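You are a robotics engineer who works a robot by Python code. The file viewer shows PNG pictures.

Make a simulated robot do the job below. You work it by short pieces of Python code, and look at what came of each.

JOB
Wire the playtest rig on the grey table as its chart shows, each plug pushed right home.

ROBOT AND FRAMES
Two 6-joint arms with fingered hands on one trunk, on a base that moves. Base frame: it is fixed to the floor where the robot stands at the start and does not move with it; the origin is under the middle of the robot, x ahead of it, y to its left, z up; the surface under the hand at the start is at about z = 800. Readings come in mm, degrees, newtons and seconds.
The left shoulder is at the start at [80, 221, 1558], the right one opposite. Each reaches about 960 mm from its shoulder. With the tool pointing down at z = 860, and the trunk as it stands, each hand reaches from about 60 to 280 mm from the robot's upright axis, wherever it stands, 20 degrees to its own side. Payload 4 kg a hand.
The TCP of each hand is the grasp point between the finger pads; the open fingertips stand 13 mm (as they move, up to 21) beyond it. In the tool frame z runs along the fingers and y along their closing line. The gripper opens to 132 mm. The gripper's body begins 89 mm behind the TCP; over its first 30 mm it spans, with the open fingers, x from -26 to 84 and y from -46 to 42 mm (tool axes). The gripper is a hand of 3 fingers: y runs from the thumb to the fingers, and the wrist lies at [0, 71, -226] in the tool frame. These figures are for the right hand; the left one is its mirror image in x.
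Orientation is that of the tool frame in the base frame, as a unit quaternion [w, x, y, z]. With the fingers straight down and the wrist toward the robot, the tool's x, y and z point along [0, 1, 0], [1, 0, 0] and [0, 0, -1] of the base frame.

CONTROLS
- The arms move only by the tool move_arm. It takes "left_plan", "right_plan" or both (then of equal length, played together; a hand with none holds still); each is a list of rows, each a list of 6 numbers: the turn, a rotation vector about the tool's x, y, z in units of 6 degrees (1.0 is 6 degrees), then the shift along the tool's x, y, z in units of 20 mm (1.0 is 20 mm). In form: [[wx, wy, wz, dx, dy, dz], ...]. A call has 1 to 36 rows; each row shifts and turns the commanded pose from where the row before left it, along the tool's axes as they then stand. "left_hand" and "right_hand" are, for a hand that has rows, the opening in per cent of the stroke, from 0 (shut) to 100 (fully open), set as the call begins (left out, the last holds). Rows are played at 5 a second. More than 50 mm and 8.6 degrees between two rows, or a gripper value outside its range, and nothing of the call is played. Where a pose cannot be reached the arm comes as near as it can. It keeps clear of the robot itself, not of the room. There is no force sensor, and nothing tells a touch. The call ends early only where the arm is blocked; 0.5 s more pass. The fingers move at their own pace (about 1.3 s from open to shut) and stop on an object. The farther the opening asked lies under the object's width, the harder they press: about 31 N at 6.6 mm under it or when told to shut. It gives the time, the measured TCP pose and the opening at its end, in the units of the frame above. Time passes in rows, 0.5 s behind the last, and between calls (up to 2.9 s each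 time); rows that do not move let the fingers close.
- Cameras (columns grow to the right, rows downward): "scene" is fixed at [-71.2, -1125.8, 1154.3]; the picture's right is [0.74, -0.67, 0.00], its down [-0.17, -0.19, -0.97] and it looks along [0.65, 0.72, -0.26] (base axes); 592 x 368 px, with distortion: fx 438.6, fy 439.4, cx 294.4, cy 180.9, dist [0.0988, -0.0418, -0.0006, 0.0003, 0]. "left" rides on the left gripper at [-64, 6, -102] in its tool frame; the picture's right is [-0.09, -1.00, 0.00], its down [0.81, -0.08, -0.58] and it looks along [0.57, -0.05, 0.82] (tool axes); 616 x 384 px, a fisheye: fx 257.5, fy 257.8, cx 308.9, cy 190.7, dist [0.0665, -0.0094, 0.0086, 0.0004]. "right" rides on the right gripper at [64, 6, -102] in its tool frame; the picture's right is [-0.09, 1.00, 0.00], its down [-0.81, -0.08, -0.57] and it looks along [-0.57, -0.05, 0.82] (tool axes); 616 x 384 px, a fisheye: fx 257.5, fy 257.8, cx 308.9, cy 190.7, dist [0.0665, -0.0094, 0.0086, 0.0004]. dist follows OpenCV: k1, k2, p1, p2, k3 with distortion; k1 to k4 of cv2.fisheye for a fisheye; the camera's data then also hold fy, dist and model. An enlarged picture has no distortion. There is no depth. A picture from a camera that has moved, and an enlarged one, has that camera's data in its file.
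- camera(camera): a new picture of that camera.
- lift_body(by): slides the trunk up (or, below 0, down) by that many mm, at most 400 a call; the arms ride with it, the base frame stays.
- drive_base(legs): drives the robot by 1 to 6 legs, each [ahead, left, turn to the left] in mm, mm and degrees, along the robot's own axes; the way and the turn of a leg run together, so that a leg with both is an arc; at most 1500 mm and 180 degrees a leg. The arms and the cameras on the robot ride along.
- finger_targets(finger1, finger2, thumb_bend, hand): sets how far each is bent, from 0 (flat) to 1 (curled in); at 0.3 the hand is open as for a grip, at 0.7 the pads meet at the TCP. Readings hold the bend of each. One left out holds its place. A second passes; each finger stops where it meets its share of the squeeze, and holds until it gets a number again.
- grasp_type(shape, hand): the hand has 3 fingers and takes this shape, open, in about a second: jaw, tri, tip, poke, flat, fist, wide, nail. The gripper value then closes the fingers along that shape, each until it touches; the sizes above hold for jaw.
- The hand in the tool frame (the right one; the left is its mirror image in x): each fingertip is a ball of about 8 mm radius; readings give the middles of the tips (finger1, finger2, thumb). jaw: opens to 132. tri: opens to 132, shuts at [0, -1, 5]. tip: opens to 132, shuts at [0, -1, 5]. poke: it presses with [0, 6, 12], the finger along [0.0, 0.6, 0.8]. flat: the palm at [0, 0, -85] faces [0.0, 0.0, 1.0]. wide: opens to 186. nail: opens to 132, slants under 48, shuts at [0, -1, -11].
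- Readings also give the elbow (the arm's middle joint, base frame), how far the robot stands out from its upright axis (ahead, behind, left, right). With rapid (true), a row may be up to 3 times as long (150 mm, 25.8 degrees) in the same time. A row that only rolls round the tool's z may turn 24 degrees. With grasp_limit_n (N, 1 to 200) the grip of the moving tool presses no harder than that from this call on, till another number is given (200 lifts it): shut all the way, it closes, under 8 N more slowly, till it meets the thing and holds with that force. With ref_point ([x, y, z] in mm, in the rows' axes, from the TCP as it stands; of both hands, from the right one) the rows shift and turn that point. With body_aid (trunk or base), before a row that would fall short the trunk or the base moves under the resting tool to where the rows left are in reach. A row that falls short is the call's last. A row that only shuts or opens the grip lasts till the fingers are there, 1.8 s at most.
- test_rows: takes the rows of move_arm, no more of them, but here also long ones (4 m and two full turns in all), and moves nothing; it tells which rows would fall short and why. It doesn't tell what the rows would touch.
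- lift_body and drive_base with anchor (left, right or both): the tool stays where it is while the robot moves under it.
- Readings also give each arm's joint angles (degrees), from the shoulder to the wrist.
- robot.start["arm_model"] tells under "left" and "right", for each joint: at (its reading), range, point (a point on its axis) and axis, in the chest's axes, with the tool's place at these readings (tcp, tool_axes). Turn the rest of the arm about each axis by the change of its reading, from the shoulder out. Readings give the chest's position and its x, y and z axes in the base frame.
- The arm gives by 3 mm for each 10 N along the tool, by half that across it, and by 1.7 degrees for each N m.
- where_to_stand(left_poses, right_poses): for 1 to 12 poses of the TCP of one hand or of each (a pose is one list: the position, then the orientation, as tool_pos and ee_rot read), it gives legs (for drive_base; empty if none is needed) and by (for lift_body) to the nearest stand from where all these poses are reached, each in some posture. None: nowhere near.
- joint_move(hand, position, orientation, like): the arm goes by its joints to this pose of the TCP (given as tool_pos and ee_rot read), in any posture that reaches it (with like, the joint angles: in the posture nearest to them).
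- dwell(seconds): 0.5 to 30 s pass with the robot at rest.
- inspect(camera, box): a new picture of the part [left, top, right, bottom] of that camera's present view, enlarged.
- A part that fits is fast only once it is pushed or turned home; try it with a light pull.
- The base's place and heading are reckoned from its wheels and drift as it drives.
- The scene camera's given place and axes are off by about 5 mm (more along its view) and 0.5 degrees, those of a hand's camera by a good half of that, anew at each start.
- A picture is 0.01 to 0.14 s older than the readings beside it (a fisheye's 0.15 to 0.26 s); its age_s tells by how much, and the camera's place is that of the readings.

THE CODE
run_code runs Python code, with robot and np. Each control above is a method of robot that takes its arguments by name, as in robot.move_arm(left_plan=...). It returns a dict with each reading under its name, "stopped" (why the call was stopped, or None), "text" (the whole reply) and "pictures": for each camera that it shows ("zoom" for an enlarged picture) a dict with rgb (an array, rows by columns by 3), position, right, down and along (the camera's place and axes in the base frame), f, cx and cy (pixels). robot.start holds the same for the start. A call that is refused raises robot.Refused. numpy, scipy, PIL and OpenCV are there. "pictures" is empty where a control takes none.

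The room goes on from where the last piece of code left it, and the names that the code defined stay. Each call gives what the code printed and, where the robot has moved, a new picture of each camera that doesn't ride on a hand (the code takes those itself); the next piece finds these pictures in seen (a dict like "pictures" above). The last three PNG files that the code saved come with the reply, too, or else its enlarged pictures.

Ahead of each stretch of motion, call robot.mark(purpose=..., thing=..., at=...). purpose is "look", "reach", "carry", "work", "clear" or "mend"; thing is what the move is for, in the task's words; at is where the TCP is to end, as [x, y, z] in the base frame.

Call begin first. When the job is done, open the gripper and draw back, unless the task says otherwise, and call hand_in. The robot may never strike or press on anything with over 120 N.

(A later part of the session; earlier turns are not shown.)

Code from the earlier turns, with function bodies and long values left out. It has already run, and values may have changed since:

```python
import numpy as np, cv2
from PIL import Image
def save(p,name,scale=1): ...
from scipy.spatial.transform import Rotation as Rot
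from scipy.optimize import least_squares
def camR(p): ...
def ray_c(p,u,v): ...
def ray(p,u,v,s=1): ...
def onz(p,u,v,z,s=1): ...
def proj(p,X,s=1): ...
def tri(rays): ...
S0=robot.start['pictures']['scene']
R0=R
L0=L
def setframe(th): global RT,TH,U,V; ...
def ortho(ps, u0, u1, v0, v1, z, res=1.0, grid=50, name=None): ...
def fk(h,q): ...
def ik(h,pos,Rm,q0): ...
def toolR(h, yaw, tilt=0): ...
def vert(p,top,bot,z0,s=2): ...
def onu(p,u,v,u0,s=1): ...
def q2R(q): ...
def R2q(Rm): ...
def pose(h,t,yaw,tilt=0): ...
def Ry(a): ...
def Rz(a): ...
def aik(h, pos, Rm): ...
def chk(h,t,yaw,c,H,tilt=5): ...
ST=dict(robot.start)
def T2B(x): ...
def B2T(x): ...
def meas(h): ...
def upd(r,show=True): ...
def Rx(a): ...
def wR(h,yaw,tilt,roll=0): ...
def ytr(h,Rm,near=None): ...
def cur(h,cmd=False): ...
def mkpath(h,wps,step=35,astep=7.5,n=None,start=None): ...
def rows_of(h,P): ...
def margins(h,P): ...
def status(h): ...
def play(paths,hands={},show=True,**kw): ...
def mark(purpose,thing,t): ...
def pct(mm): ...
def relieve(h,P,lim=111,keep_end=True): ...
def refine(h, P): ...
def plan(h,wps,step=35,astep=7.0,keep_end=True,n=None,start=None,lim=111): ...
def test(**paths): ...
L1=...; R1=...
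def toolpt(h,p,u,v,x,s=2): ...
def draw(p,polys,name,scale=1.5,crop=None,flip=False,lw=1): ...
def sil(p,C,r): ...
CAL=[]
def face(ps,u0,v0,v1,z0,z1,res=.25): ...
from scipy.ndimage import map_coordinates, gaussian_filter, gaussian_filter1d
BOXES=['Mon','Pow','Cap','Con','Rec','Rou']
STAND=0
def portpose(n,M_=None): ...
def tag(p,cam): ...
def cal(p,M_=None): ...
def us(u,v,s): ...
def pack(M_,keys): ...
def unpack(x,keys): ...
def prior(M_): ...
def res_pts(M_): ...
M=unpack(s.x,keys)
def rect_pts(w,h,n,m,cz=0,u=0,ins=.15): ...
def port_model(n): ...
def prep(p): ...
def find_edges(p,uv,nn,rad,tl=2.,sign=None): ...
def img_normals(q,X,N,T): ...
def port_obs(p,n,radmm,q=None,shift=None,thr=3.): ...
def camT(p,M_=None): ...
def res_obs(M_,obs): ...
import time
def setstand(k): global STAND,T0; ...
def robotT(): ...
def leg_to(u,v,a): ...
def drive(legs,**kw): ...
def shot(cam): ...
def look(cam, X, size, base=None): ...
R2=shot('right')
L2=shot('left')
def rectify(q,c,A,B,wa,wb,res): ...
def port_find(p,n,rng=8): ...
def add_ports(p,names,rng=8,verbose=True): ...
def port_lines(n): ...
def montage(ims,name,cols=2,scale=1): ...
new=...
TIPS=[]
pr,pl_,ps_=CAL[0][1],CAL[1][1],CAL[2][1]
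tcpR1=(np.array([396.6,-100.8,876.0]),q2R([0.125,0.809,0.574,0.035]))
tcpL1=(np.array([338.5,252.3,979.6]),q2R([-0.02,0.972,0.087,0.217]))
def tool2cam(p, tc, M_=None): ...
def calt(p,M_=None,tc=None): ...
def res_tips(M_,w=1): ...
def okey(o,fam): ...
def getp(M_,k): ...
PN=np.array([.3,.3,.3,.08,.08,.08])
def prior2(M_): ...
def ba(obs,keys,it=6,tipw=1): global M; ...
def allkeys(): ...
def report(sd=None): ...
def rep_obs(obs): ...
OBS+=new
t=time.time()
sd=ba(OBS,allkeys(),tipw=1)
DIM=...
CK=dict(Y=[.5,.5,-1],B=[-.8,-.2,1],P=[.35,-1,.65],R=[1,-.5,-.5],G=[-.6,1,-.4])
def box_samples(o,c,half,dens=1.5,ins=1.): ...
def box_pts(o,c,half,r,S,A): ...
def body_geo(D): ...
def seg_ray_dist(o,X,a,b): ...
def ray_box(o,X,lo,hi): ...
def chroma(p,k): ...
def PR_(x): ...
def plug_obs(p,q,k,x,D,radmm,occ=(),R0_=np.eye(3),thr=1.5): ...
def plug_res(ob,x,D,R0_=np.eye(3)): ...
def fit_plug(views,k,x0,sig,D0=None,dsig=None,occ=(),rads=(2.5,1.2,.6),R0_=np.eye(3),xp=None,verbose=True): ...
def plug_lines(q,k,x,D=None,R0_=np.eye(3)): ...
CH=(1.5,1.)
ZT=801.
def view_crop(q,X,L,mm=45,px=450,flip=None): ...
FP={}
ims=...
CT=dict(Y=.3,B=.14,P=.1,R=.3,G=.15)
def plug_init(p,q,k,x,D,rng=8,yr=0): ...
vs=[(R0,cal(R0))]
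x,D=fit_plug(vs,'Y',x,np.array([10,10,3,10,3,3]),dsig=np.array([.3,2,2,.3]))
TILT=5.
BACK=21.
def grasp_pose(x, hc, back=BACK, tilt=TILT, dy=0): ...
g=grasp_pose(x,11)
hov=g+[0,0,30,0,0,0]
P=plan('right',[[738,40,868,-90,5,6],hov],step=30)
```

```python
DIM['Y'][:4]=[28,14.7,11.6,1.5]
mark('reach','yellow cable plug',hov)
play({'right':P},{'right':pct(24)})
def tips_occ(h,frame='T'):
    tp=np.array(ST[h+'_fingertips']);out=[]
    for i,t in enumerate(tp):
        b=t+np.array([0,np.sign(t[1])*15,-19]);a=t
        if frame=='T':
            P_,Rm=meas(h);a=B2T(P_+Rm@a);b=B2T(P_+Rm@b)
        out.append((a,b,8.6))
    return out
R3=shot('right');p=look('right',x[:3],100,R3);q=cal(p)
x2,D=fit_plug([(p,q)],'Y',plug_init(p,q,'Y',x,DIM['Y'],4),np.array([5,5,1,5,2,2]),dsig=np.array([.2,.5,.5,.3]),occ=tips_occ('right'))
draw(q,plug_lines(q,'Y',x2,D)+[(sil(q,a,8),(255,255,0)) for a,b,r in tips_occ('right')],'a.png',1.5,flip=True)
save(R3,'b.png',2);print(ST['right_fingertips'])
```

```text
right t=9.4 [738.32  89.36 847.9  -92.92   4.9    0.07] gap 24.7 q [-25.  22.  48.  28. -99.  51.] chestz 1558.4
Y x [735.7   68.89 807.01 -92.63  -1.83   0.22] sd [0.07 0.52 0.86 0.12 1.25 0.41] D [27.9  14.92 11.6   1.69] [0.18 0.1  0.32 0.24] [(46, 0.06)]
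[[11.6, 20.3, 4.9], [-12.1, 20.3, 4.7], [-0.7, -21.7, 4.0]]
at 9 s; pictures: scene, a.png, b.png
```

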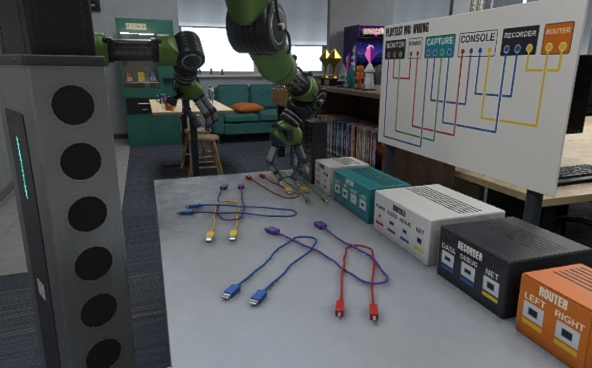

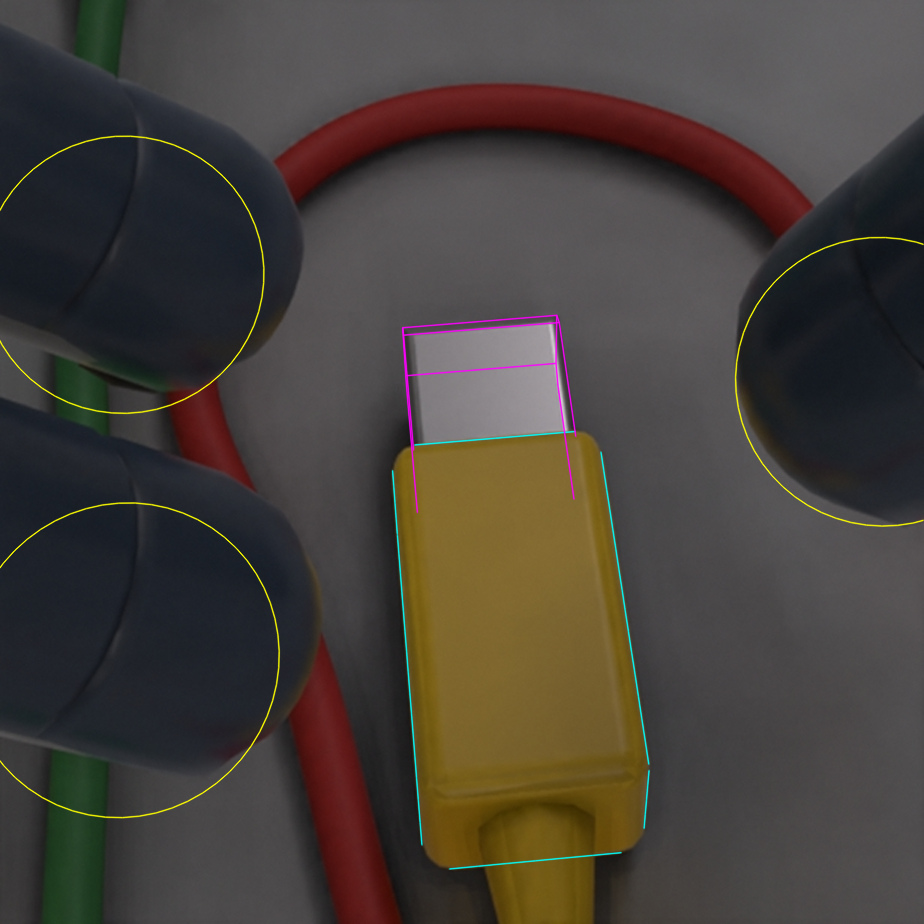

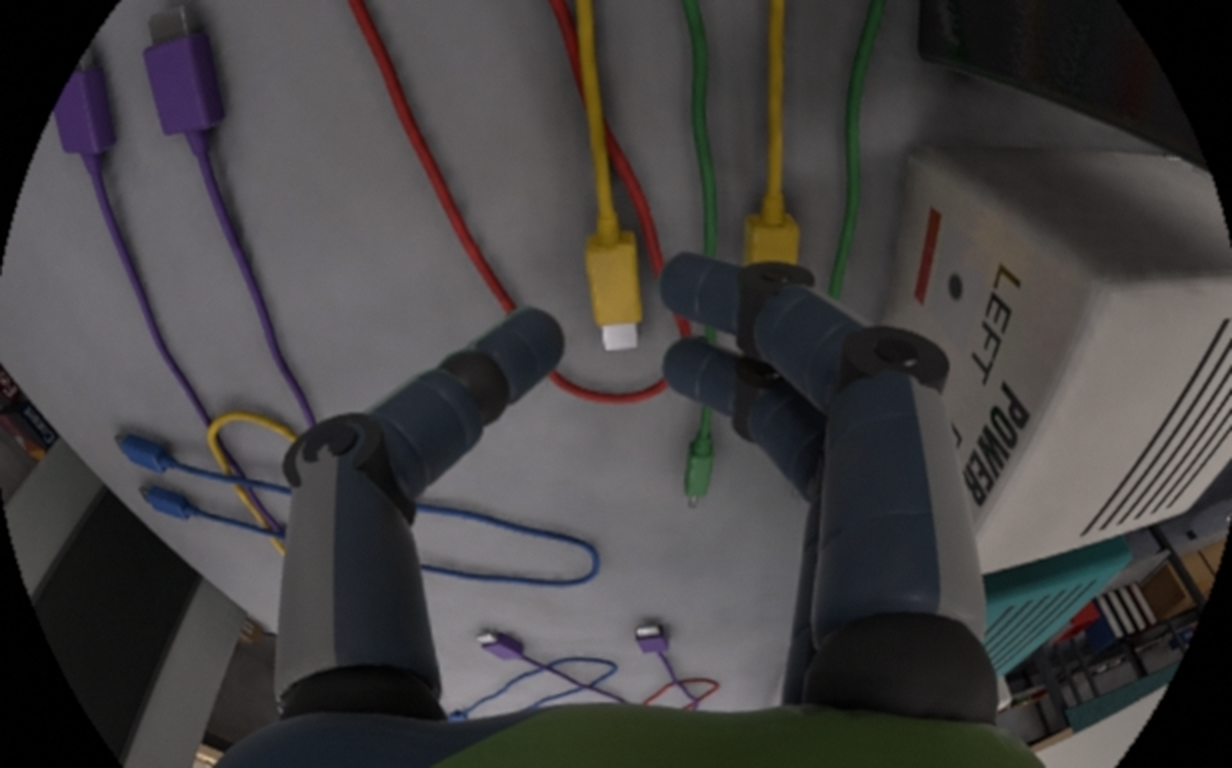

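```python
R0['tcp']=(np.array(robot.start['right_tool_pos']),q2R(robot.start['right_ee_rot']));L0['tcp']=(np.array(robot.start['left_tool_pos']),q2R(robot.start['left_ee_rot']))
R1['tcp']=tcpR1;L1['tcp']=tcpL1
for nm,p in dict(R0=R0,R1=R1,R2=R2,R3=R3,L0=L0,L1=L1,L2=L2).items():
    tc=p['tcp'];Rn=tc[1].T@p['Rn'];print(nm,tc[1].T@(p['on']-tc[0]),np.degrees(Rot.from_matrix(Rn).as_rotvec()))
print(cur('right'),hov,ST['right_tool_pos'],ST['right_ee_rot'])
for i in range(2): print(shot('right')['on'])
o=ortho([cal(R3),q],700,790,40,130,803,res=.125,grid=10) if False else None
def top(qs,c,half,z,res=.15,grid=10,name='a.png',L=()):
    us_=np.arange(c[0]+half,c[0]-half,-res);vs=np.arange(c[1]+half,c[1]-half,-res);UU,VV=np.meshgrid(us_,vs,indexing='ij')
    X=np.stack([UU.ravel(),VV.ravel(),np.full(UU.size,z)],1);out=np.zeros(UU.shape+(3,),np.uint8)
    for p in qs:
        uv=proj(p,X).astype(np.float32).reshape(UU.shape+(2,));h,w=p['rgb'].shape[:2]
        ok=(uv[...,0]>=0)&(uv[...,0]<=w-1)&(uv[...,1]>=0)&(uv[...,1]<=h-1)
        out[ok]=cv2.remap(np.ascontiguousarray(p['rgb']).astype(np.uint8),uv[...,0],uv[...,1],cv2.INTER_CUBIC)[ok]
    for u in np.arange(np.ceil((c[0]-half)/grid)*grid,c[0]+half,grid):
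        y=int(round((c[0]+half-u)/res));out[y:y+1]=out[y:y+1]*.8+50;cv2.putText(out,str(int(u)),(2,y-2),0,.4,(255,255,0),1)
    for v in np.arange(np.ceil((c[1]-half)/grid)*grid,c[1]+half,grid):
        xx=int(round((c[1]+half-v)/res));out[:,xx:xx+1]=out[:,xx:xx+1]*.8+50;cv2.putText(out,str(int(v)),(xx+2,12),0,.4,(255,255,0),1)
    for X,r,col in L: cv2.circle(out,(int((c[1]+half-X[1])/res),int((c[0]+half-X[0])/res)),int(r/res),col,1)
    if name: Image.fromarray(out).save(name)
    return out
top([cal(R3),q],[740,90],50,803,res=.14);
```

```text
R0 [  63.15    5.55 -103.1 ] [-26.42 -29.19  92.09]
R1 [  65.86    7.57 -100.98] [-26.48 -29.1   92.02]
R2 [  63.44    5.45 -101.72] [-26.66 -29.01  92.  ]
R3 [  64.23    5.68 -101.65] [-26.45 -29.13  91.9 ]
L0 [ -63.      6.91 -101.02] [-26.63  29.02 -92.08]
L1 [ -63.72    6.37 -100.57] [-26.63  28.97 -92.06]
L2 [ -64.      5.11 -101.89] [-26.53  29.08 -91.98]
[738.32  89.36 847.9  -92.92   4.9    0.07] [738.99  87.82 846.68 -92.89   5.     0.  ] [712.8, -218.0, 847.9] [0.023, 0.85, 0.525, -0.036]
[ 750.3 -155.5  943.7]
[ 750.3 -155.5  943.7]
at 9 s; pictures: a.png
```

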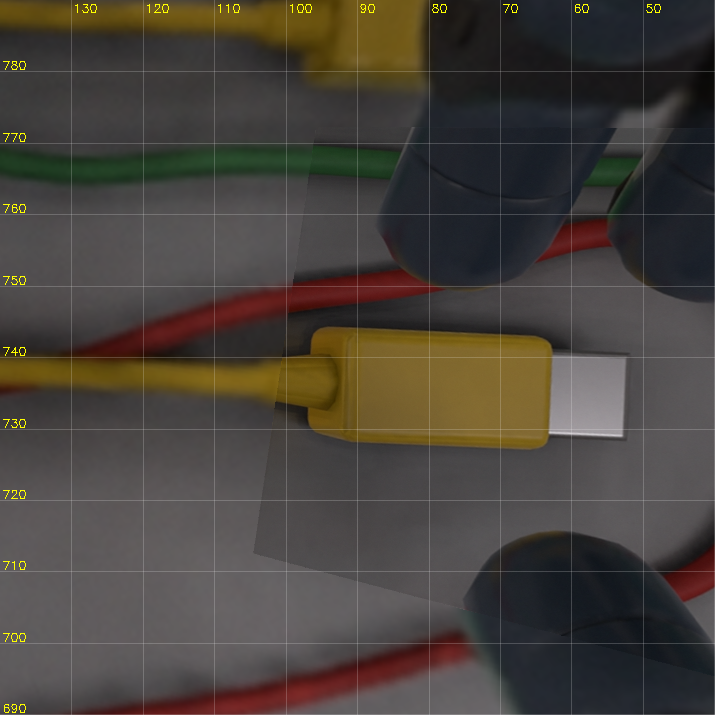

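```python
for a,b in((R1,R2),(L1,L2)): print(a['on'],b['on'],a['Rn'][2],b['Rn'][2],np.degrees(np.arcsin(a['Rn'][2]))-np.degrees(np.arcsin(b['Rn'][2])))
print(np.linalg.norm(R1['on']-L1['on']),np.linalg.norm(R2['on']-L2['on']),np.linalg.norm(R1['tcp'][0]-L1['tcp'][0]),np.linalg.norm(R2['tcp'][0]-L2['tcp'][0]))
print(np.degrees(Rot.from_matrix(R1['Rn'].T@L1['Rn']).as_rotvec()),np.degrees(Rot.from_matrix(R2['Rn'].T@L2['Rn']).as_rotvec()))
L3=shot('left');print(L2['on'],L3['on'],L2['tcp'][0],L3['tcp'][0],np.degrees(Rot.from_matrix(L2['Rn'].T@L3['Rn']).as_rotvec()))
print(R0['on'],L0['on'])
```

```text
[405.7 -25.1 969.7] [ 670.3 -247.   969.7] [ 0.25  0.61 -0.75] [ 0.25  0.61 -0.75] [-0.05 -0.02 -0.04]
[ 240.8  228.1 1043.5] [ 504.6    5.7 1043.8] [-0.04  0.87 -0.5 ] [-0.04  0.87 -0.5 ] [-0.07 -0.01 -0.01]
311.0445144991308 311.13436004401694 372.54285659505007 370.3674526736927
[  2.11  91.62 -89.93] [  2.29  91.74 -89.95]
[ 504.6    5.7 1043.8] [ 504.5    6.4 1043.3] [603.2  29.3 978.8] [601.8  30.7 979.8] [ 0.03 -0.02  0.07]
[ 606.3 -156.9 1044. ] [ 590.4   28.6 1043.8]
at 9 s; pictures: none, as the robot has not moved
```

```python
CAMN={'right':(np.array([64,6,-102.]),Rot.from_rotvec(np.radians([-26.55,-29.07,92.02])).as_matrix()),'left':(np.array([-64,6,-102.]),Rot.from_rotvec(np.radians([-26.55,29.07,-92.02])).as_matrix())}
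def tcp_of(p):
    o,Rc=CAMN[p['cam']];Rm=p['Rn']@Rc.T;return p['on']-Rm@o,Rm
_last={}
def shot(cam):
    key=(ST['time_s'],STAND)
    if cam in _last and _last[cam][0]==key: return _last[cam][1]
    p=tag(robot.camera(camera=cam)['pictures'][cam],cam)
    if cam!='scene': p['pid']=cam[0]+'%.1f'%ST['time_s'];p['tcp']=tcp_of(p)
    _last[cam]=(key,p);return p
def meas(h): return shot(h)['tcp']
def tool2cam(p,tc=None,M_=None):
    M_=M_ or M;e=M_['he'][p['cam']];o,Rn=CAMN[p['cam']]
    return o+Rn@e[:3],Rn@Rot.from_rotvec(np.radians(e[3:])).as_matrix()
def calt(p,M_=None,tc=None):
    o,Rc=tool2cam(p,None,M_);q=dict(p);q.update(position=o,right=Rc[:,0],down=Rc[:,1],along=Rc[:,2]);return q
PN=np.array([.2,.2,.2,.07,.07,.07])
print(cur('right'),hov)
p3=look('right',portpose('Pow1')[0],110);new=add_ports(p3,['Pow1'],4);OBS+=new
sd=ba(OBS,allkeys(),tipw=0.01);report(sd);print(res_tips(M)*1.2)
sd=ba(OBS,allkeys(),tipw=1);report(sd);print(res_tips(M)*1.2);rep_obs(new)
pt=look('right',cur('right')[:3]+[0,0,-5],170);qt=calt(pt)
draw(qt,[(sil(qt,np.array(t),8),(255,255,0)) for t in [[12,20.3,4.8],[-12,20.3,4.8],[0,-21.2,4.2]]],'a.png',1.5,flip=True);
```

```text
[737.87  89.61 847.52 -92.85   4.88  -0.06] [738.99  87.82 846.68 -92.89   5.     0.  ]
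Pow1 right [ 0.25 -3.5 ] 20 | left [ 1.5   5.58 -0.66 -0.16  0.22 -0.1 ] [1.43 1.76 1.57 0.11 0.14 0.09]
right [ 2.27  7.99 -5.64  0.2   0.07 -0.1 ] [1.15 1.23 1.33 0.06 0.09 0.09]
scene [-7.64 -4.53 -3.88 -0.2   0.08  0.13] [2.29 1.53 1.94 0.03 0.09 0.1 ]
zp [844.09] [1.3] pitch [54.19 54.08 47.93 47.95 48.04 48.  ] dim [ 0.12  0.06 -0.1   0.11  0.  ]
box {'Mon': array([834.65, 234.89,   0.11]), 'Pow': array([834.71,  60.73,   0.03]), 'Cap': array([ 834.76, -119.21,    0.01]), 'Con': array([ 834.8 , -343.74,    0.05]), 'Rec': array([ 834.88, -543.61,    0.02]), 'Rou': array([ 834.94, -688.47,   -0.01])}
stand 1 [ -1.51  -5.62 -23.49]
[-2.19 -4.77 -1.96 -4.32 -1.12 -3.68  0.59 -2.25  0.28 -2.15  0.04 -1.44]
left [ 2.08  3.76  0.77 -0.1   0.31 -0.07] [0.66 0.7  1.2  0.1  0.12 0.08]
right [ 1.24  4.85 -4.33  0.16  0.05 -0.11] [0.56 0.6  0.79 0.06 0.09 0.08]
scene [-8.81 -2.19 -1.83 -0.21  0.04  0.12] [2.04 1.1  1.57 0.03 0.09 0.1 ]
zp [841.23] [0.78] pitch [54.18 54.05 47.89 47.93 48.03 47.99] dim [ 0.12  0.06 -0.1   0.1   0.  ]
box {'Mon': array([832.81, 236.08,   0.15]), 'Pow': array([833.02,  62.1 ,   0.09]), 'Cap': array([ 833.24, -117.62,    0.06]), 'Con': array([ 833.49, -342.  ,    0.1 ]), 'Rec': array([ 833.76, -541.75,    0.07]), 'Rou': array([ 833.95, -686.56,    0.03])}
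stand 1 [ -0.48  -5.62 -23.51]
[-0.81 -1.85 -0.62 -1.26 -0.3  -0.65 -0.55 -0.5  -0.84 -0.17 -0.49  0.43]
[('Pow1', 'r', 20, 0.36)]
at 9 s; pictures: a.png
```

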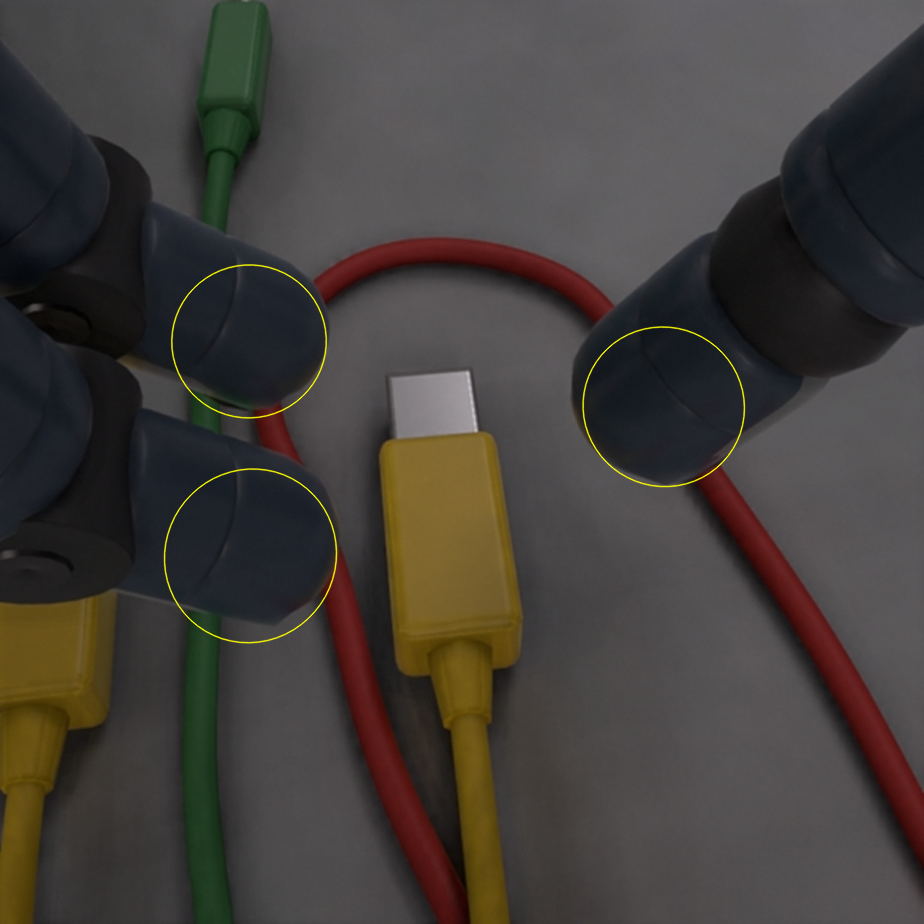

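```python
def show_obs(o,mm=45,px=600):
    q=cal(o['p']);c=portpose(o['n'])[0]-[0,0,4];uv=proj(q,c)[0];s=px/(mm*q['f']/np.linalg.norm(c-q['position']))
    im=view_crop(q,c,port_lines(o['n']),mm,px,flip=False).copy()
    for m in o['m']: cv2.circle(im,tuple(int(round(a)) for a in (m-uv)*s+px/2),2,(255,255,0),-1)
    return im
o7=[o for o in OBS if o['p'].get('pid')=='r7.7' and o['n']=='Pow2'][0]
montage([show_obs(new[0],70),show_obs(o7,60)],'a.png');print(M['pn'])
print({k:v for k,v in p3.items() if k not in('rgb','img','chr')})
```

```text
{'R0': array([ 0.2 ,  0.05, -0.11,  0.02, -0.01,  0.11]), 'R1': array([-0.18, -0.07,  0.02, -0.07,  0.03, -0.17]), 'L1': array([-0.01,  0.01, -0.  ,  0.01,  0.  , -0.02]), 'r7.7': array([-0.09,  0.5 , -0.41,  0.11,  0.08,  0.16]), 'l7.7': array([ 0.01,  0.06,  0.02, -0.01, -0.  ,  0.03]), 'r9.4': array([ 0.07, -0.55,  0.49, -0.05, -0.11, -0.1 ])}
{'position': array([ 750.3, -155.5,  943.7]), 'right': array([ 0.85, -0.53,  0.01]), 'down': array([-0.41, -0.65,  0.64]), 'along': array([-0.33, -0.55, -0.77]), 'f': 880.3, 'cx': -420.4, 'cy': 509.1, 'age_s': 0.188, 'cam': 'right', 'stand': 1, 'Rn': array([[ 0.85, -0.41, -0.33],
       [-0.53, -0.65, -0.55],
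       [ 0.01,  0.64, -0.77]]), 'on': array([ 750.3, -155.5,  943.7]), 'tcp': (array([ 712.49, -217.59,  847.52]), array([[ 0.44,  0.89, -0.04],
       [ 0.89, -0.45, -0.08],
       [-0.09, -0.  , -1.  ]])), 'tips': array([[ 11.6,  20.3,   4.9],
       [-12.1,  20.3,   4.7],
       [ -0.7, -21.7,   4. ]]), 'pid': 'r9.4'}
at 9 s; pictures: a.png
```

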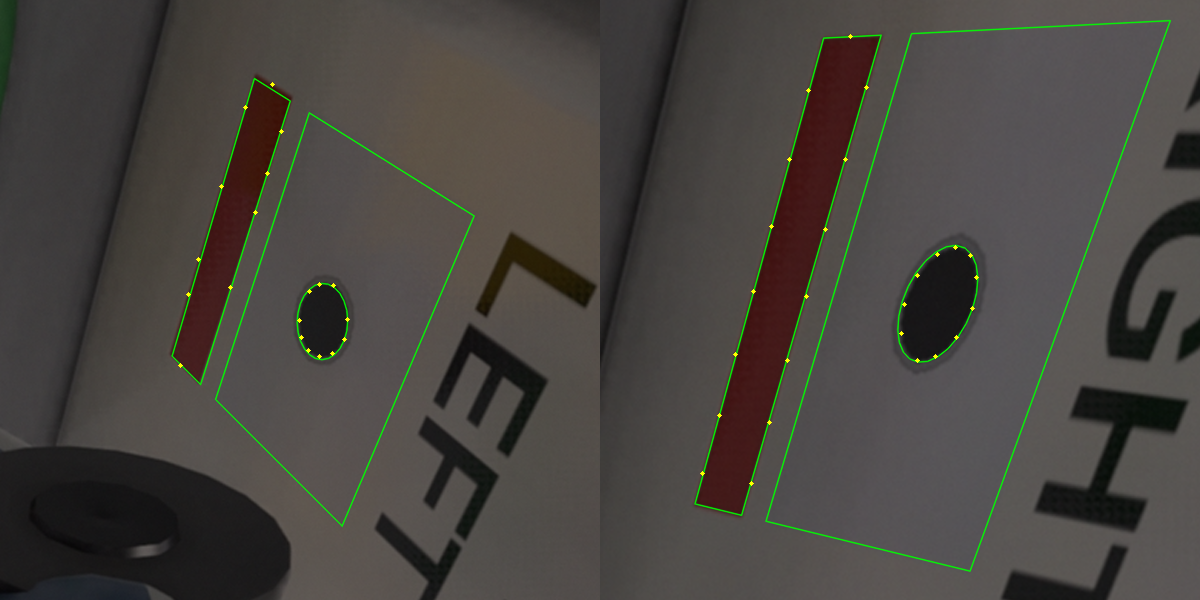

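```python
upd(robot.dwell(seconds=0.5));status('right')
p4=look('right',portpose('Pow1')[0],110);print(p4['on'],p3['on'],np.degrees(Rot.from_matrix(p3['Rn'].T@p4['Rn']).as_rotvec()))
M['pn'][p4['pid']]=M['pn'][p3['pid']].copy()
n4=add_ports(p4,['Pow1'],4);print();print(port_find(p3,'Pow1',4)[0])
p=look('right',x[:3],100);q=cal(p)
x3,D=fit_plug([(p,q)],'Y',plug_init(p,q,'Y',x,DIM['Y'],4),np.array([5,5,1,5,2,2]),dsig=np.array([.2,.5,.5,.3]),occ=tips_occ('right'))
```

```text
right t=9.9 [738.7   89.94 847.47 -93.02   4.76  -0.06] gap 24.7 q [-25.  22.  48.  28. -99.  51.] chestz 1558.4
[ 750.5 -155.9  943.8] [ 750.3 -155.5  943.7] [ 0.12 -0.01  0.  ]
Pow1 right [0.   2.25] 21 | 
[0. 0. 0.]
Y x [739.11  68.22 807.5  -92.61  -1.88   0.54] sd [0.06 0.53 0.86 0.11 1.26 0.42] D [28.   15.04 11.71  1.51] [0.18 0.1  0.34 0.24] [(43, 0.05)]
at 10 s; pictures: scene, 110_zoom.png, 111_zoom.png
```

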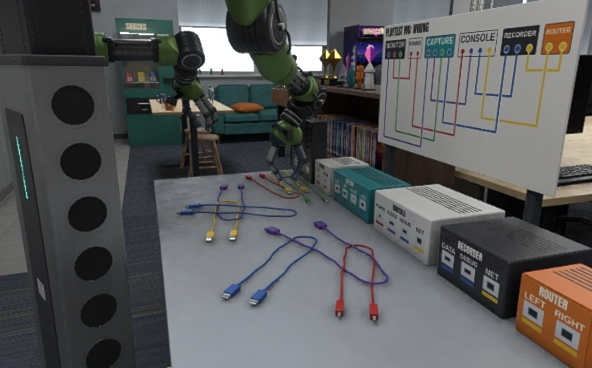

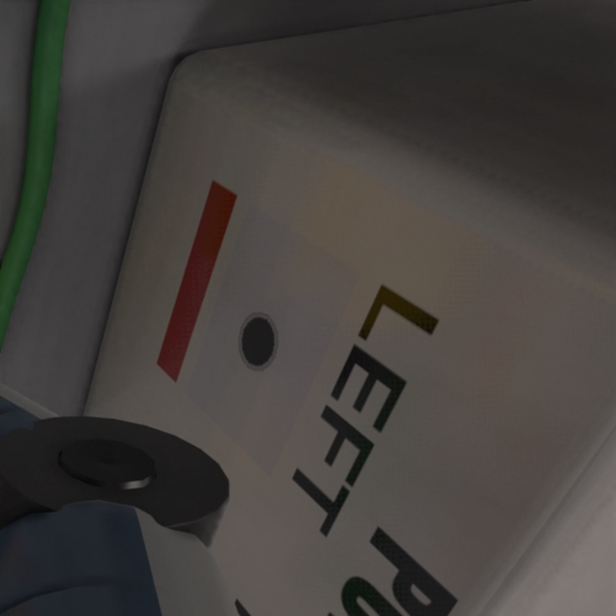

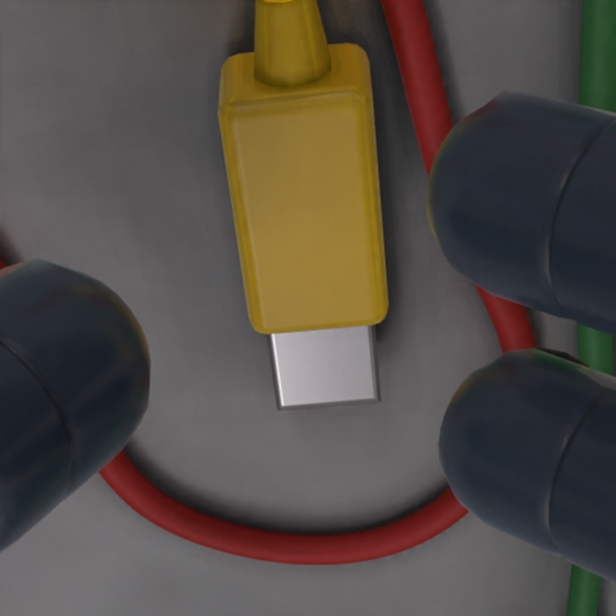

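```python
PNS={k:4. for k in('R1','L1','r7.7','l7.7')};PNS['r9.4']=10
def prior2(M_): return np.r_[prior(M_),np.concatenate([e/PN/PNS.get(k,1) for k,e in M_['pn'].items()]),M_['dim']/.3]
def tiny(): Image.new('RGB',(8,8)).save('t.png')
OBS=[o for o in OBS if o['p'].get('pid')!='r9.4']+n4;del M['pn']['r9.4']
# left camera has rested since the drive
nl=[]
for ns in(['Pow1','Pow2'],['Mon3']):
    p=look('left',np.mean([portpose(n)[0] for n in ns],0),100);nl+=add_ports(p,ns,5)
OBS+=nl
# fingertip circles from the settled right view
def tip_obs(h,p,tips):
    qt=calt(p);out=[]
    for t in tips:
        t=np.array(t,float);c=proj(qt,t)[0];r=8*p['f']/np.linalg.norm(t-qt['position']);inw=proj(qt,t*[1,.9,1])[0]-c;a0=np.arctan2(inw[1],inw[0])
        for it,rad in enumerate((14,5,3)):
            a=a0+np.radians(np.linspace(-60,60,25));nn=np.stack([np.cos(a),np.sin(a)],1)
            d,g=find_edges(p,c+r*nn,nn,rad,2);ok=g>2;m=(c+(r+d)[:,None]*nn)[ok]
            s=least_squares(lambda z:np.r_[np.linalg.norm(m-z[:2],axis=1)-z[2],(z[2]-r)*.3],np.r_[c,r],loss='cauchy');c=s.x[:2];r2=s.x[2]
        out.append((t,c));print('tip',t,'off mm',(c-proj(qt,t)[0])*8/r,'r',r2/r*8)
    return out
pt=look('right',cur('right')[:3]+[0,0,-5],170)
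to=tip_obs('right',pt,[[12,20.3,4.8],[-12,20.3,4.8],[0,-21.2,4.2]])
pl2=look('left',cur('left')[:3]+[0,0,-5],170)
tl=tip_obs('left',pl2,[[-12,24.8,4.8],[12,24.8,4.8],[0,-25.8,4.2]])
TIPS=[(pt,t,None,c,1.) for t,c in to]+[(pl2,t,None,c,1.) for t,c in tl]
sd=ba(OBS,allkeys(),tipw=0.01);report(sd);print(res_tips(M))
sd=ba(OBS,allkeys(),tipw=1);report(sd);print(res_tips(M));rep_obs(n4+nl);print(M['pn']);tiny()
```

```text
Pow1 left [ 0.5  -1.75] 5 | Pow2 left [ 4.  -1.5] 1 | Mon3 left [ 0.   -1.25] 40 | tip [12.  20.3  4.8] off mm [-0.32  1.84] r 8.089989117598458
tip [-12.   20.3   4.8] off mm [-0.37  1.23] r 8.028490849280297
tip [  0.  -21.2   4.2] off mm [0.87 1.16] r 8.006153667810313
tip [-12.   24.8   4.8] off mm [1.34 1.03] r 8.080667228069444
tip [12.  24.8  4.8] off mm [1.02 0.46] r 8.127509042173779
tip [  0.  -25.8   4.2] off mm [1.28 0.9 ] r 8.0
left [ 0.2   1.67  2.57 -0.06  0.08 -0.18] [1.83 2.11 1.83 0.18 0.2  0.15]
right [ 1.83  4.87 -0.41  0.09  0.13 -0.09] [1.6  1.63 1.87 0.1  0.14 0.12]
scene [-7.1   0.52 -2.91 -0.22  0.05  0.13] [2.62 1.96 2.18 0.03 0.1  0.1 ]
zp [838.86] [1.8] pitch [54.17 53.95 47.86 47.92 48.02 47.99] dim [ 0.11  0.06 -0.11  0.1   0.  ]
box {'Mon': array([834.04, 233.49,   0.14]), 'Pow': array([834.22,  59.53,   0.04]), 'Cap': array([ 834.42, -120.09,    0.06]), 'Con': array([ 834.65, -344.39,    0.09]), 'Rec': array([ 834.89, -544.1 ,    0.06]), 'Rou': array([ 835.07, -688.88,    0.02])}
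stand 1 [ -0.72  -5.92 -23.5 ]
[ 0.11 -2.78  0.15 -1.53 -2.34 -1.66  0.78  0.82  1.07  1.64  1.54  1.21]
left [ 1.15  2.84  2.41 -0.05  0.23 -0.16] [0.65 0.67 1.26 0.16 0.17 0.12]
right [ 1.33  3.39 -2.02  0.08  0.1  -0.1 ] [0.58 0.58 1.   0.1  0.14 0.12]
scene [-8.79 -0.28 -1.67 -0.22  0.05  0.12] [2.18 1.24 1.57 0.03 0.1  0.1 ]
zp [839.3] [0.95] pitch [54.17 53.93 47.86 47.92 48.02 47.99] dim [ 0.11  0.06 -0.11  0.09  0.  ]
box {'Mon': array([832.68, 235.17,   0.15]), 'Pow': array([832.91,  61.31,   0.05]), 'Cap': array([ 833.14, -118.25,    0.07]), 'Con': array([ 833.41, -342.53,    0.1 ]), 'Rec': array([ 833.68, -542.2 ,    0.07]), 'Rou': array([ 833.88, -686.98,    0.03])}
stand 1 [  0.41  -5.52 -23.52]
[ 0.46 -0.95  0.49 -0.01 -1.49 -0.04 -0.51 -0.35 -0.23  0.49  0.19  0.04]
[('Pow1', 'r', 21, 0.13), ('Pow1', 'l', 5, 0.13), ('Pow2', 'l', 1, 0.53), ('Mon3', 'l', 40, 0.15)]
{'R0': array([ 0.06, -0.02, -0.05,  0.  ,  0.  ,  0.02]), 'R1': array([-0.66,  0.09,  0.12, -0.01,  0.01, -0.22]), 'L1': array([-0.06,  0.15, -0.05,  0.13,  0.05, -0.06]), 'r7.7': array([-0.26,  0.58,  0.04,  0.2 ,  0.06,  0.16]), 'l7.7': array([-0.1 ,  0.29, -0.04,  0.1 ,  0.09, -0.  ]), 'r9.9': array([ 0.  , -0.06,  0.05, -0.01, -0.01, -0.01]), 'l9.9': array([ 0.02,  0.  ,  0.  , -0.02, -0.01,  0.02])}
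at 10 s; pictures: t.png
```

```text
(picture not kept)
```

```python
OBS=[o for o in OBS if len(o['X'])>10]
DIM['Y'][:4]=[28,15,11.8,1.5]
p=look('right',x[:3],100);q=cal(p)
x3,D=fit_plug([(p,q)],'Y',plug_init(p,q,'Y',x,DIM['Y'],4),np.array([5,5,3,5,.5,.5]),occ=tips_occ('right'))
ZT=799.8
def settle(P,k=2): return np.vstack([P]+[P[-1:]]*k)
g=grasp_pose(x3,13.6);side=Rz(x3[3])[:,1]   # left of the plug = toward the boxes
a=g.copy();a[:3]+=side*0.
b=g.copy();b[:3]-=side*17
print(cur('right'),a,b)
mark('reach','yellow cable plug',b)
P=np.vstack([mkpath('right',[a],step=10),np.linspace(a,b,5)[1:]]);c=b.copy();c[2]-=2.5
P=settle(np.vstack([P,c]))
play({'right':P})
p=look('right',cur('right')[:3]+[0,-8,-5],130);q=cal(p)
x0=x3.copy();x0[:3]-=side*12
x4,D=fit_plug([(p,q)],'Y',plug_init(p,q,'Y',x0,DIM['Y'],6,16),np.array([5,5,3,8,.5,.5]),occ=tips_occ('right'))
draw(q,plug_lines(q,'Y',x4),'a.png',1.3,flip=True)
ps=look('scene',cur('right')[:3],95);save(ps,'b.png',1.5)
```

```text
Y x [738.18  67.79 804.51 -92.44  -1.45   0.59] sd [0.03 0.16 0.25 0.1  0.46 0.24]  [] [] [(45, 0.13)]
[737.9   89.62 847.47 -93.01   4.76  -0.06] [739.1   89.18 818.08 -92.44   5.     0.  ] [722.11  89.9  818.08 -92.44   5.     0.  ]
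right t=12.3 [721.88  88.55 816.81 -92.64   5.14   0.32] gap 25.3 q [-27.  24.  40.  28. -92.  49.] chestz 1558.5
Y x [724.71  69.1  805.66 -95.79  -1.88   0.39] sd [0.05 0.17 0.21 0.11 0.45 0.35]  [] [] [(42, 0.07)]
at 12 s; pictures: scene, a.png, b.png
```

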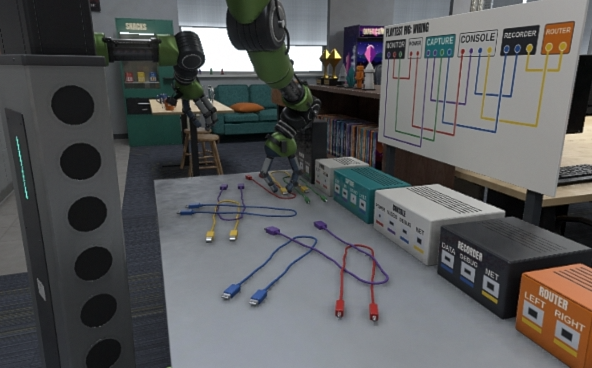

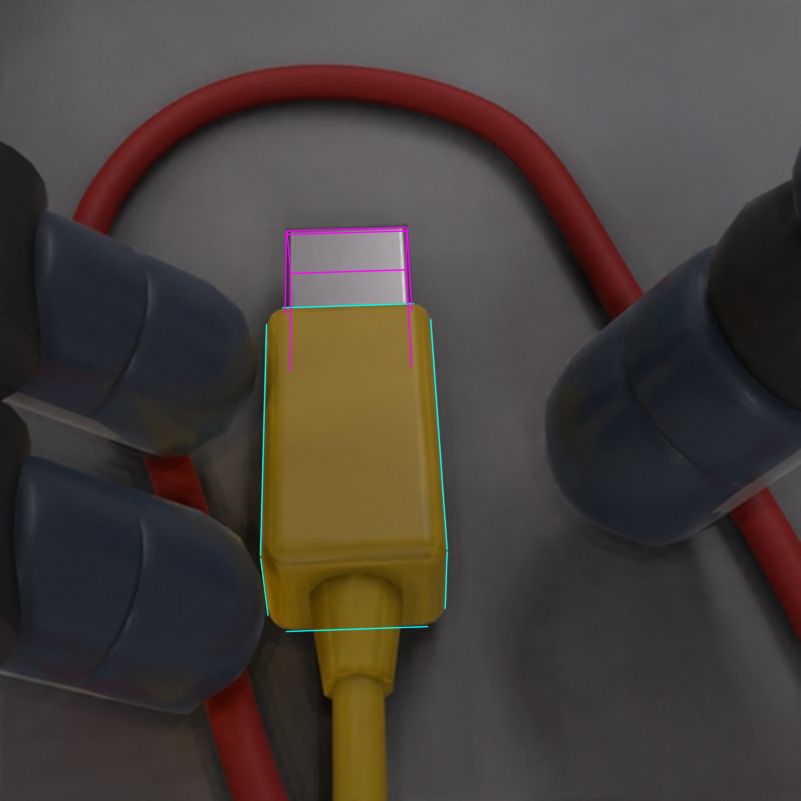

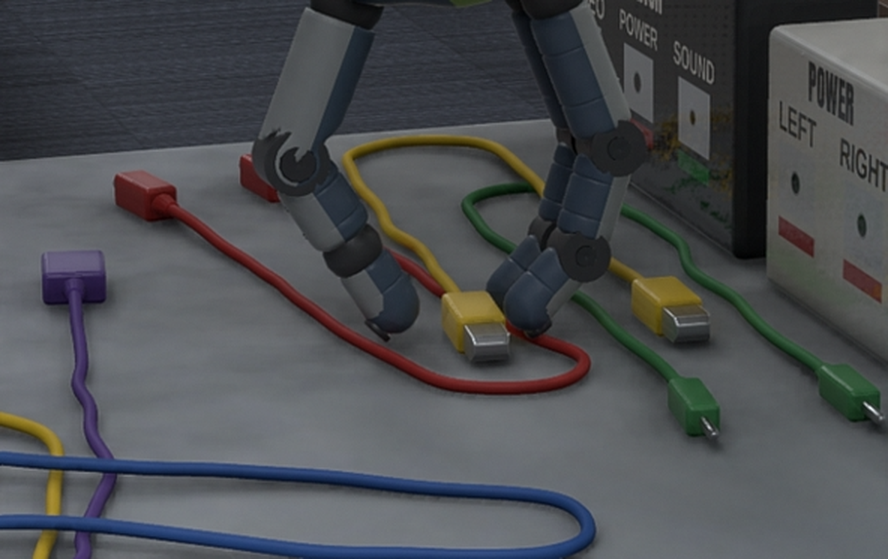

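```python
R4=shot('right')
oc=tips_occ('right');print([o[0] for o in oc])
top([cal(R4),q],[725,85],55,802,res=.16,L=[(o[0],8,(255,255,0)) for o in oc])
ps=look('scene',cur('right')[:3]+[5,0,-8],50);save(ps,'b.png',1.5)
```

```text
[array([742.71,  98.72, 811.  ]), array([741.61,  75.16, 813.32]), array([700.18,  88.5 , 812.77])]
at 12 s; pictures: a.png, b.png
```

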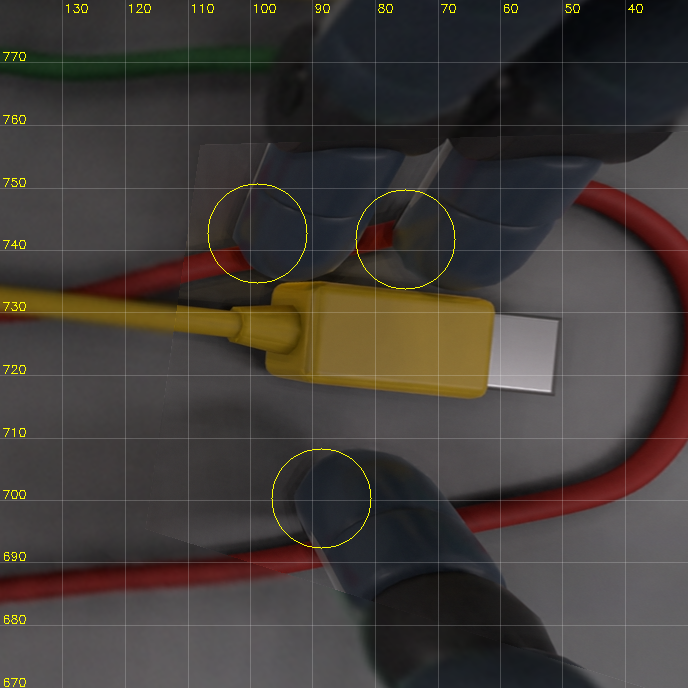

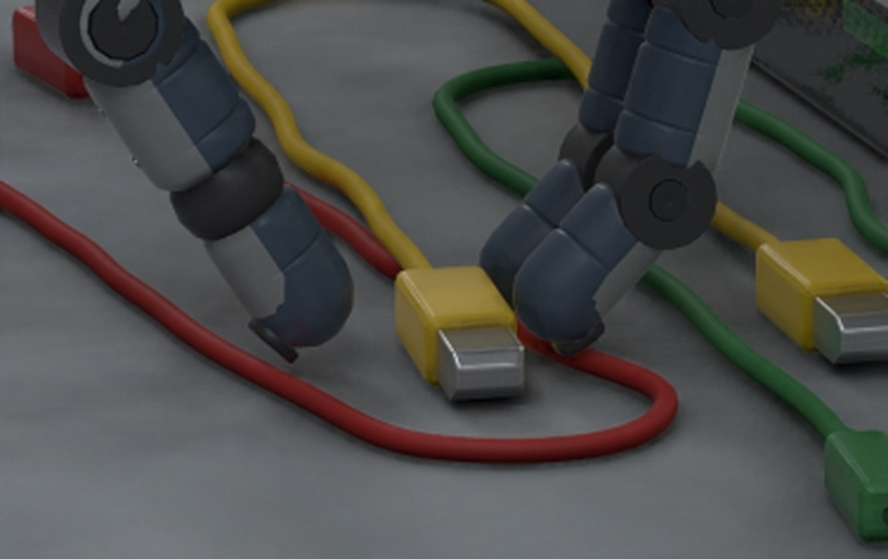

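```python
g=grasp_pose(x4,11.4,back=21.5,tilt=2.5);g[3]=-95
print(g,cur('right'),cur('right',True))
mark('reach','yellow cable plug',g)
s0=cur('right',True)
play({'right':np.array([s0,(s0+g)/2,g])},show=False)
play({'right':np.array([g,g,g,g])},{'right':0})
print(ST['right_fingertips'],ST['right_bend'])
def inhand(h,k,x0=None,sig=(3,3,3,6,4,4),name='a.png',p=None):
    # plug pose in the hand frame (x ahead, y left, z up; origin TCP)
    p=p or look(h,B2T(meas(h)[0]+meas(h)[1]@toolR(h,0,0).T@[14,0,-10]),100)
    q=calt(p);Hm=toolR(h,0,0)
    q.update(position=Hm@q['position'],right=Hm@q['right'],down=Hm@q['down'],along=Hm@q['along'])
    occ=[(Hm@a,Hm@b,r) for a,b,r in tips_occ(h,'tool')]
    if x0 is None: x0=plug_init(p,q,k,np.array([21.,0,-10.5,0,-2,0]),DIM[k],5,8)
    x,_=fit_plug([(p,q)],k,x0,np.array(sig,float),occ=occ)
    im=draw(q,plug_lines(q,k,x),name,1.2,flip=True)
    return x,p,im
xh,ph,_=inhand('right','Y')
ps=look('scene',cur('right')[:3]+[5,0,-8],50);save(ps,'b.png',1.2)
```

```text
[726.89  90.69 815.9  -95.     2.5    0.  ] [721.88  88.55 816.81 -92.64   5.14   0.32] [722.11  89.9  815.58 -92.44   5.    -0.  ]
right t=14.9 [725.95  89.64 817.04 -95.16   2.8    0.18] gap 8.2 q [-26.  22.  42.  30. -92.  49.] chestz 1558.8
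[[12.1, 11.0, 5.6], [-12.1, 13.2, 4.8], [0.2, -10.2, 3.1]] [0.68, 0.67, 0.68]
Y x [22.33 -1.13 -9.87 -8.43  1.05 -9.61] sd [0.28 0.05 0.27 0.15 1.3  0.63]  [] [] [(17, 0.09)]
at 15 s; pictures: scene, a.png, b.png
```

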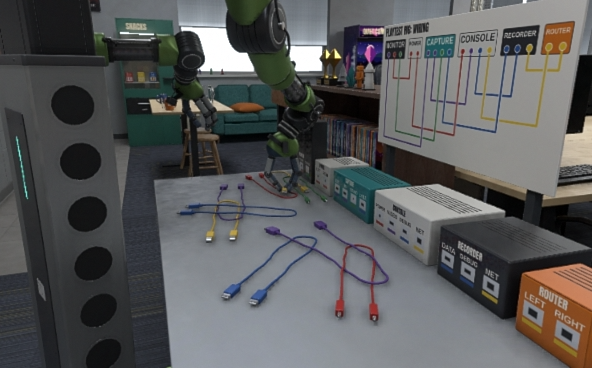

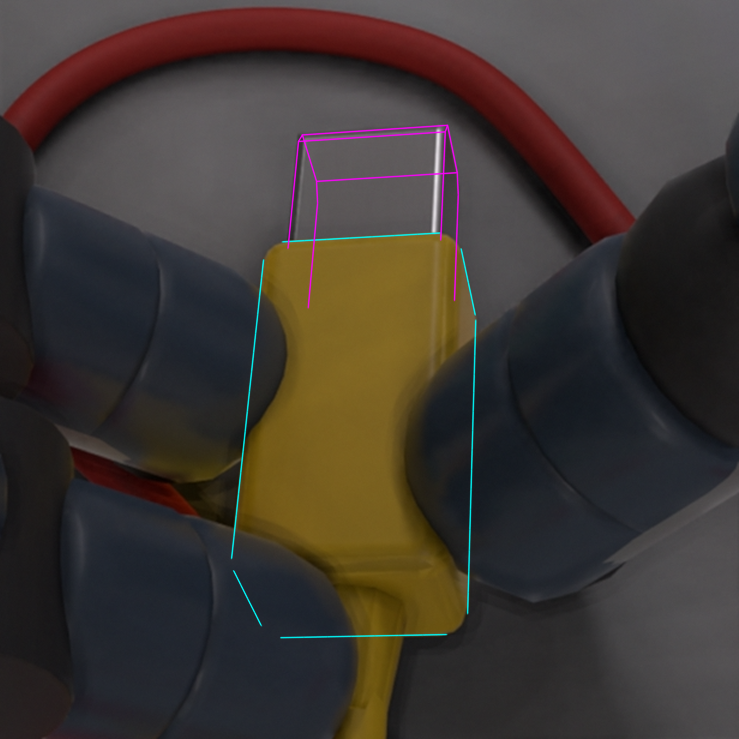

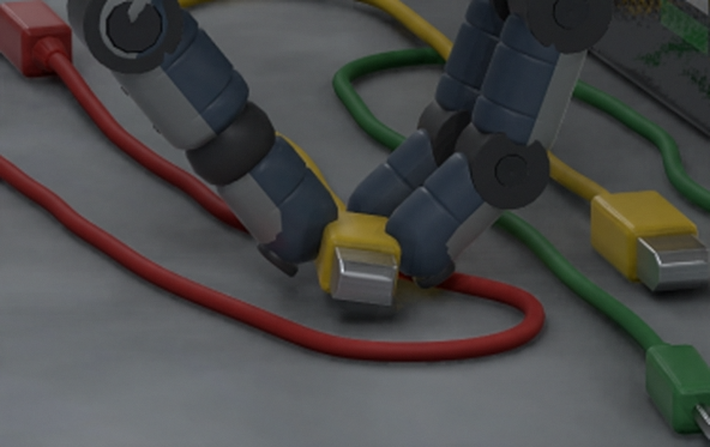

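```python
s0=cur('right',True);b=s0+[0,0,24,0,0,0]
mark('carry','yellow cable plug',b)
play({'right':settle(np.linspace(s0,b,4))})
print(ST['right_fingertips'],ST['right_bend'])
xh2,ph,_=inhand('right','Y',xh)
ps=look('scene',cur('right')[:3]+[5,0,-8],50);save(ps,'b.png',1.2)
```

```text
right t=16.1 [729.05  89.72 839.91 -95.16   2.7    0.1 ] gap 7.9 q [-25.  19.  51.  30. -97.  52.] chestz 1558.7
[[12.2, 10.0, 5.0], [-11.5, 13.8, 6.2], [0.2, -10.2, 3.1]] [0.69, 0.67, 0.68]
Y x [ 22.64  -1.17  -9.79  -7.83   2.98 -10.67] sd [0.28 0.05 0.28 0.15 1.4  0.63]  [] [] [(19, 0.25)]
at 16 s; pictures: scene, a.png, b.png
```

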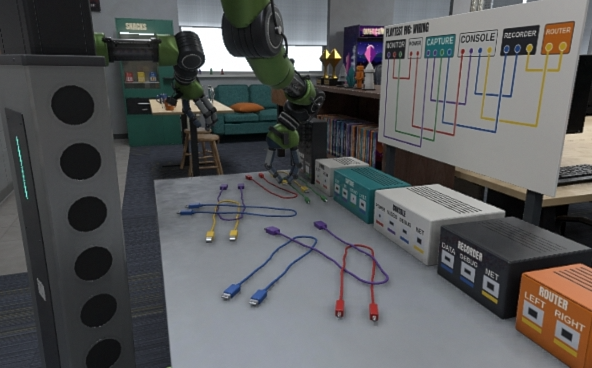

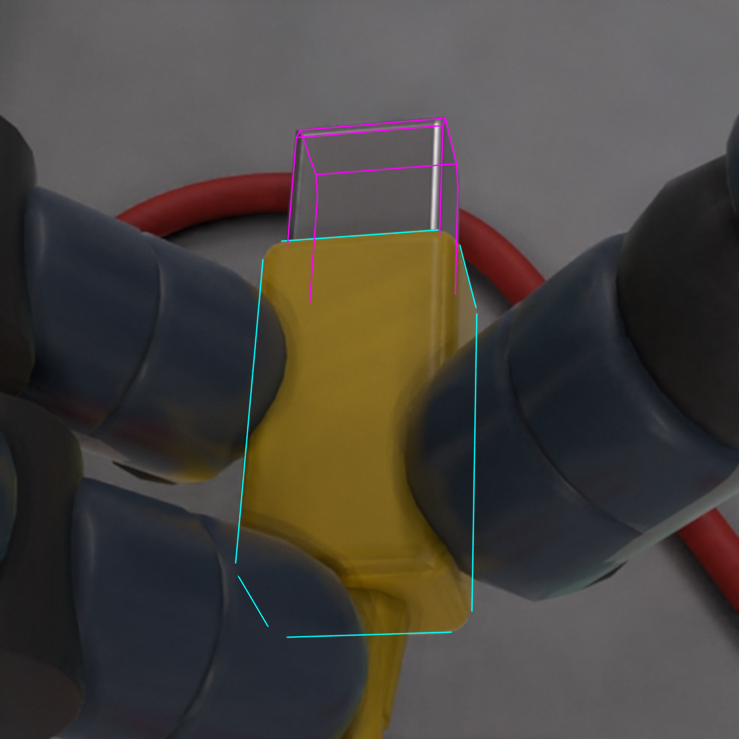

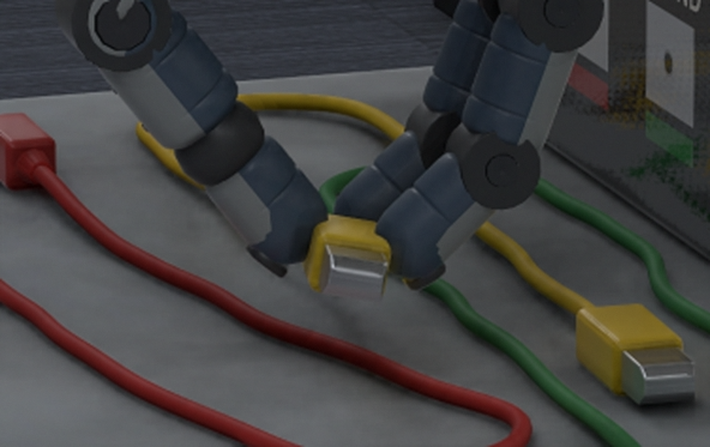

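```python
def handpose(h):
    P_,Rm=meas(h);return B2T(P_),RT.T@Rm@toolR(h,0,0).T
def to_hand(q,h,hp=None):
    P_,Hm=hp or handpose(h);q=dict(q);q.update(position=Hm.T@(q['position']-P_),right=Hm.T@q['right'],down=Hm.T@q['down'],along=Hm.T@q['along']);return q
def hand_occ(h):
    Hm=toolR(h,0,0);return [(Hm@a,Hm@b,r) for a,b,r in tips_occ(h,'tool')]
def hview(p):
    q=calt(p);Hm=toolR(p['cam'],0,0);q.update(position=Hm@q['position'],right=Hm@q['right'],down=Hm@q['down'],along=Hm@q['along']);return q
qs=to_hand(cal(ps),'right');qh=hview(ph);occ=hand_occ('right')
xs,_=fit_plug([(ps,qs)],'Y',xh2+[0,0,3,0,0,0],np.array([1,5,5,3,5,8]),occ=[],rads=(3,1.5,.7))
montage([view_crop(qs,np.array([10,0,-6.]),plug_lines(qs,'Y',xh2)+[(sil(qs,a,8),(255,255,0)) for a,b,r in occ],60,600),
 view_crop(qh,np.array([10,0,-6.]),[(sil(qh,a,8),(255,255,0)) for a,b,r in occ],55,600)],'a.png')
```

```text
Y x [ 22.66  -0.76  -9.05  -7.73   3.42 -12.29] sd [1.   1.36 2.08 2.88 4.53 1.27]  [] [] [(8, 0.08)]
at 16 s; pictures: a.png
```

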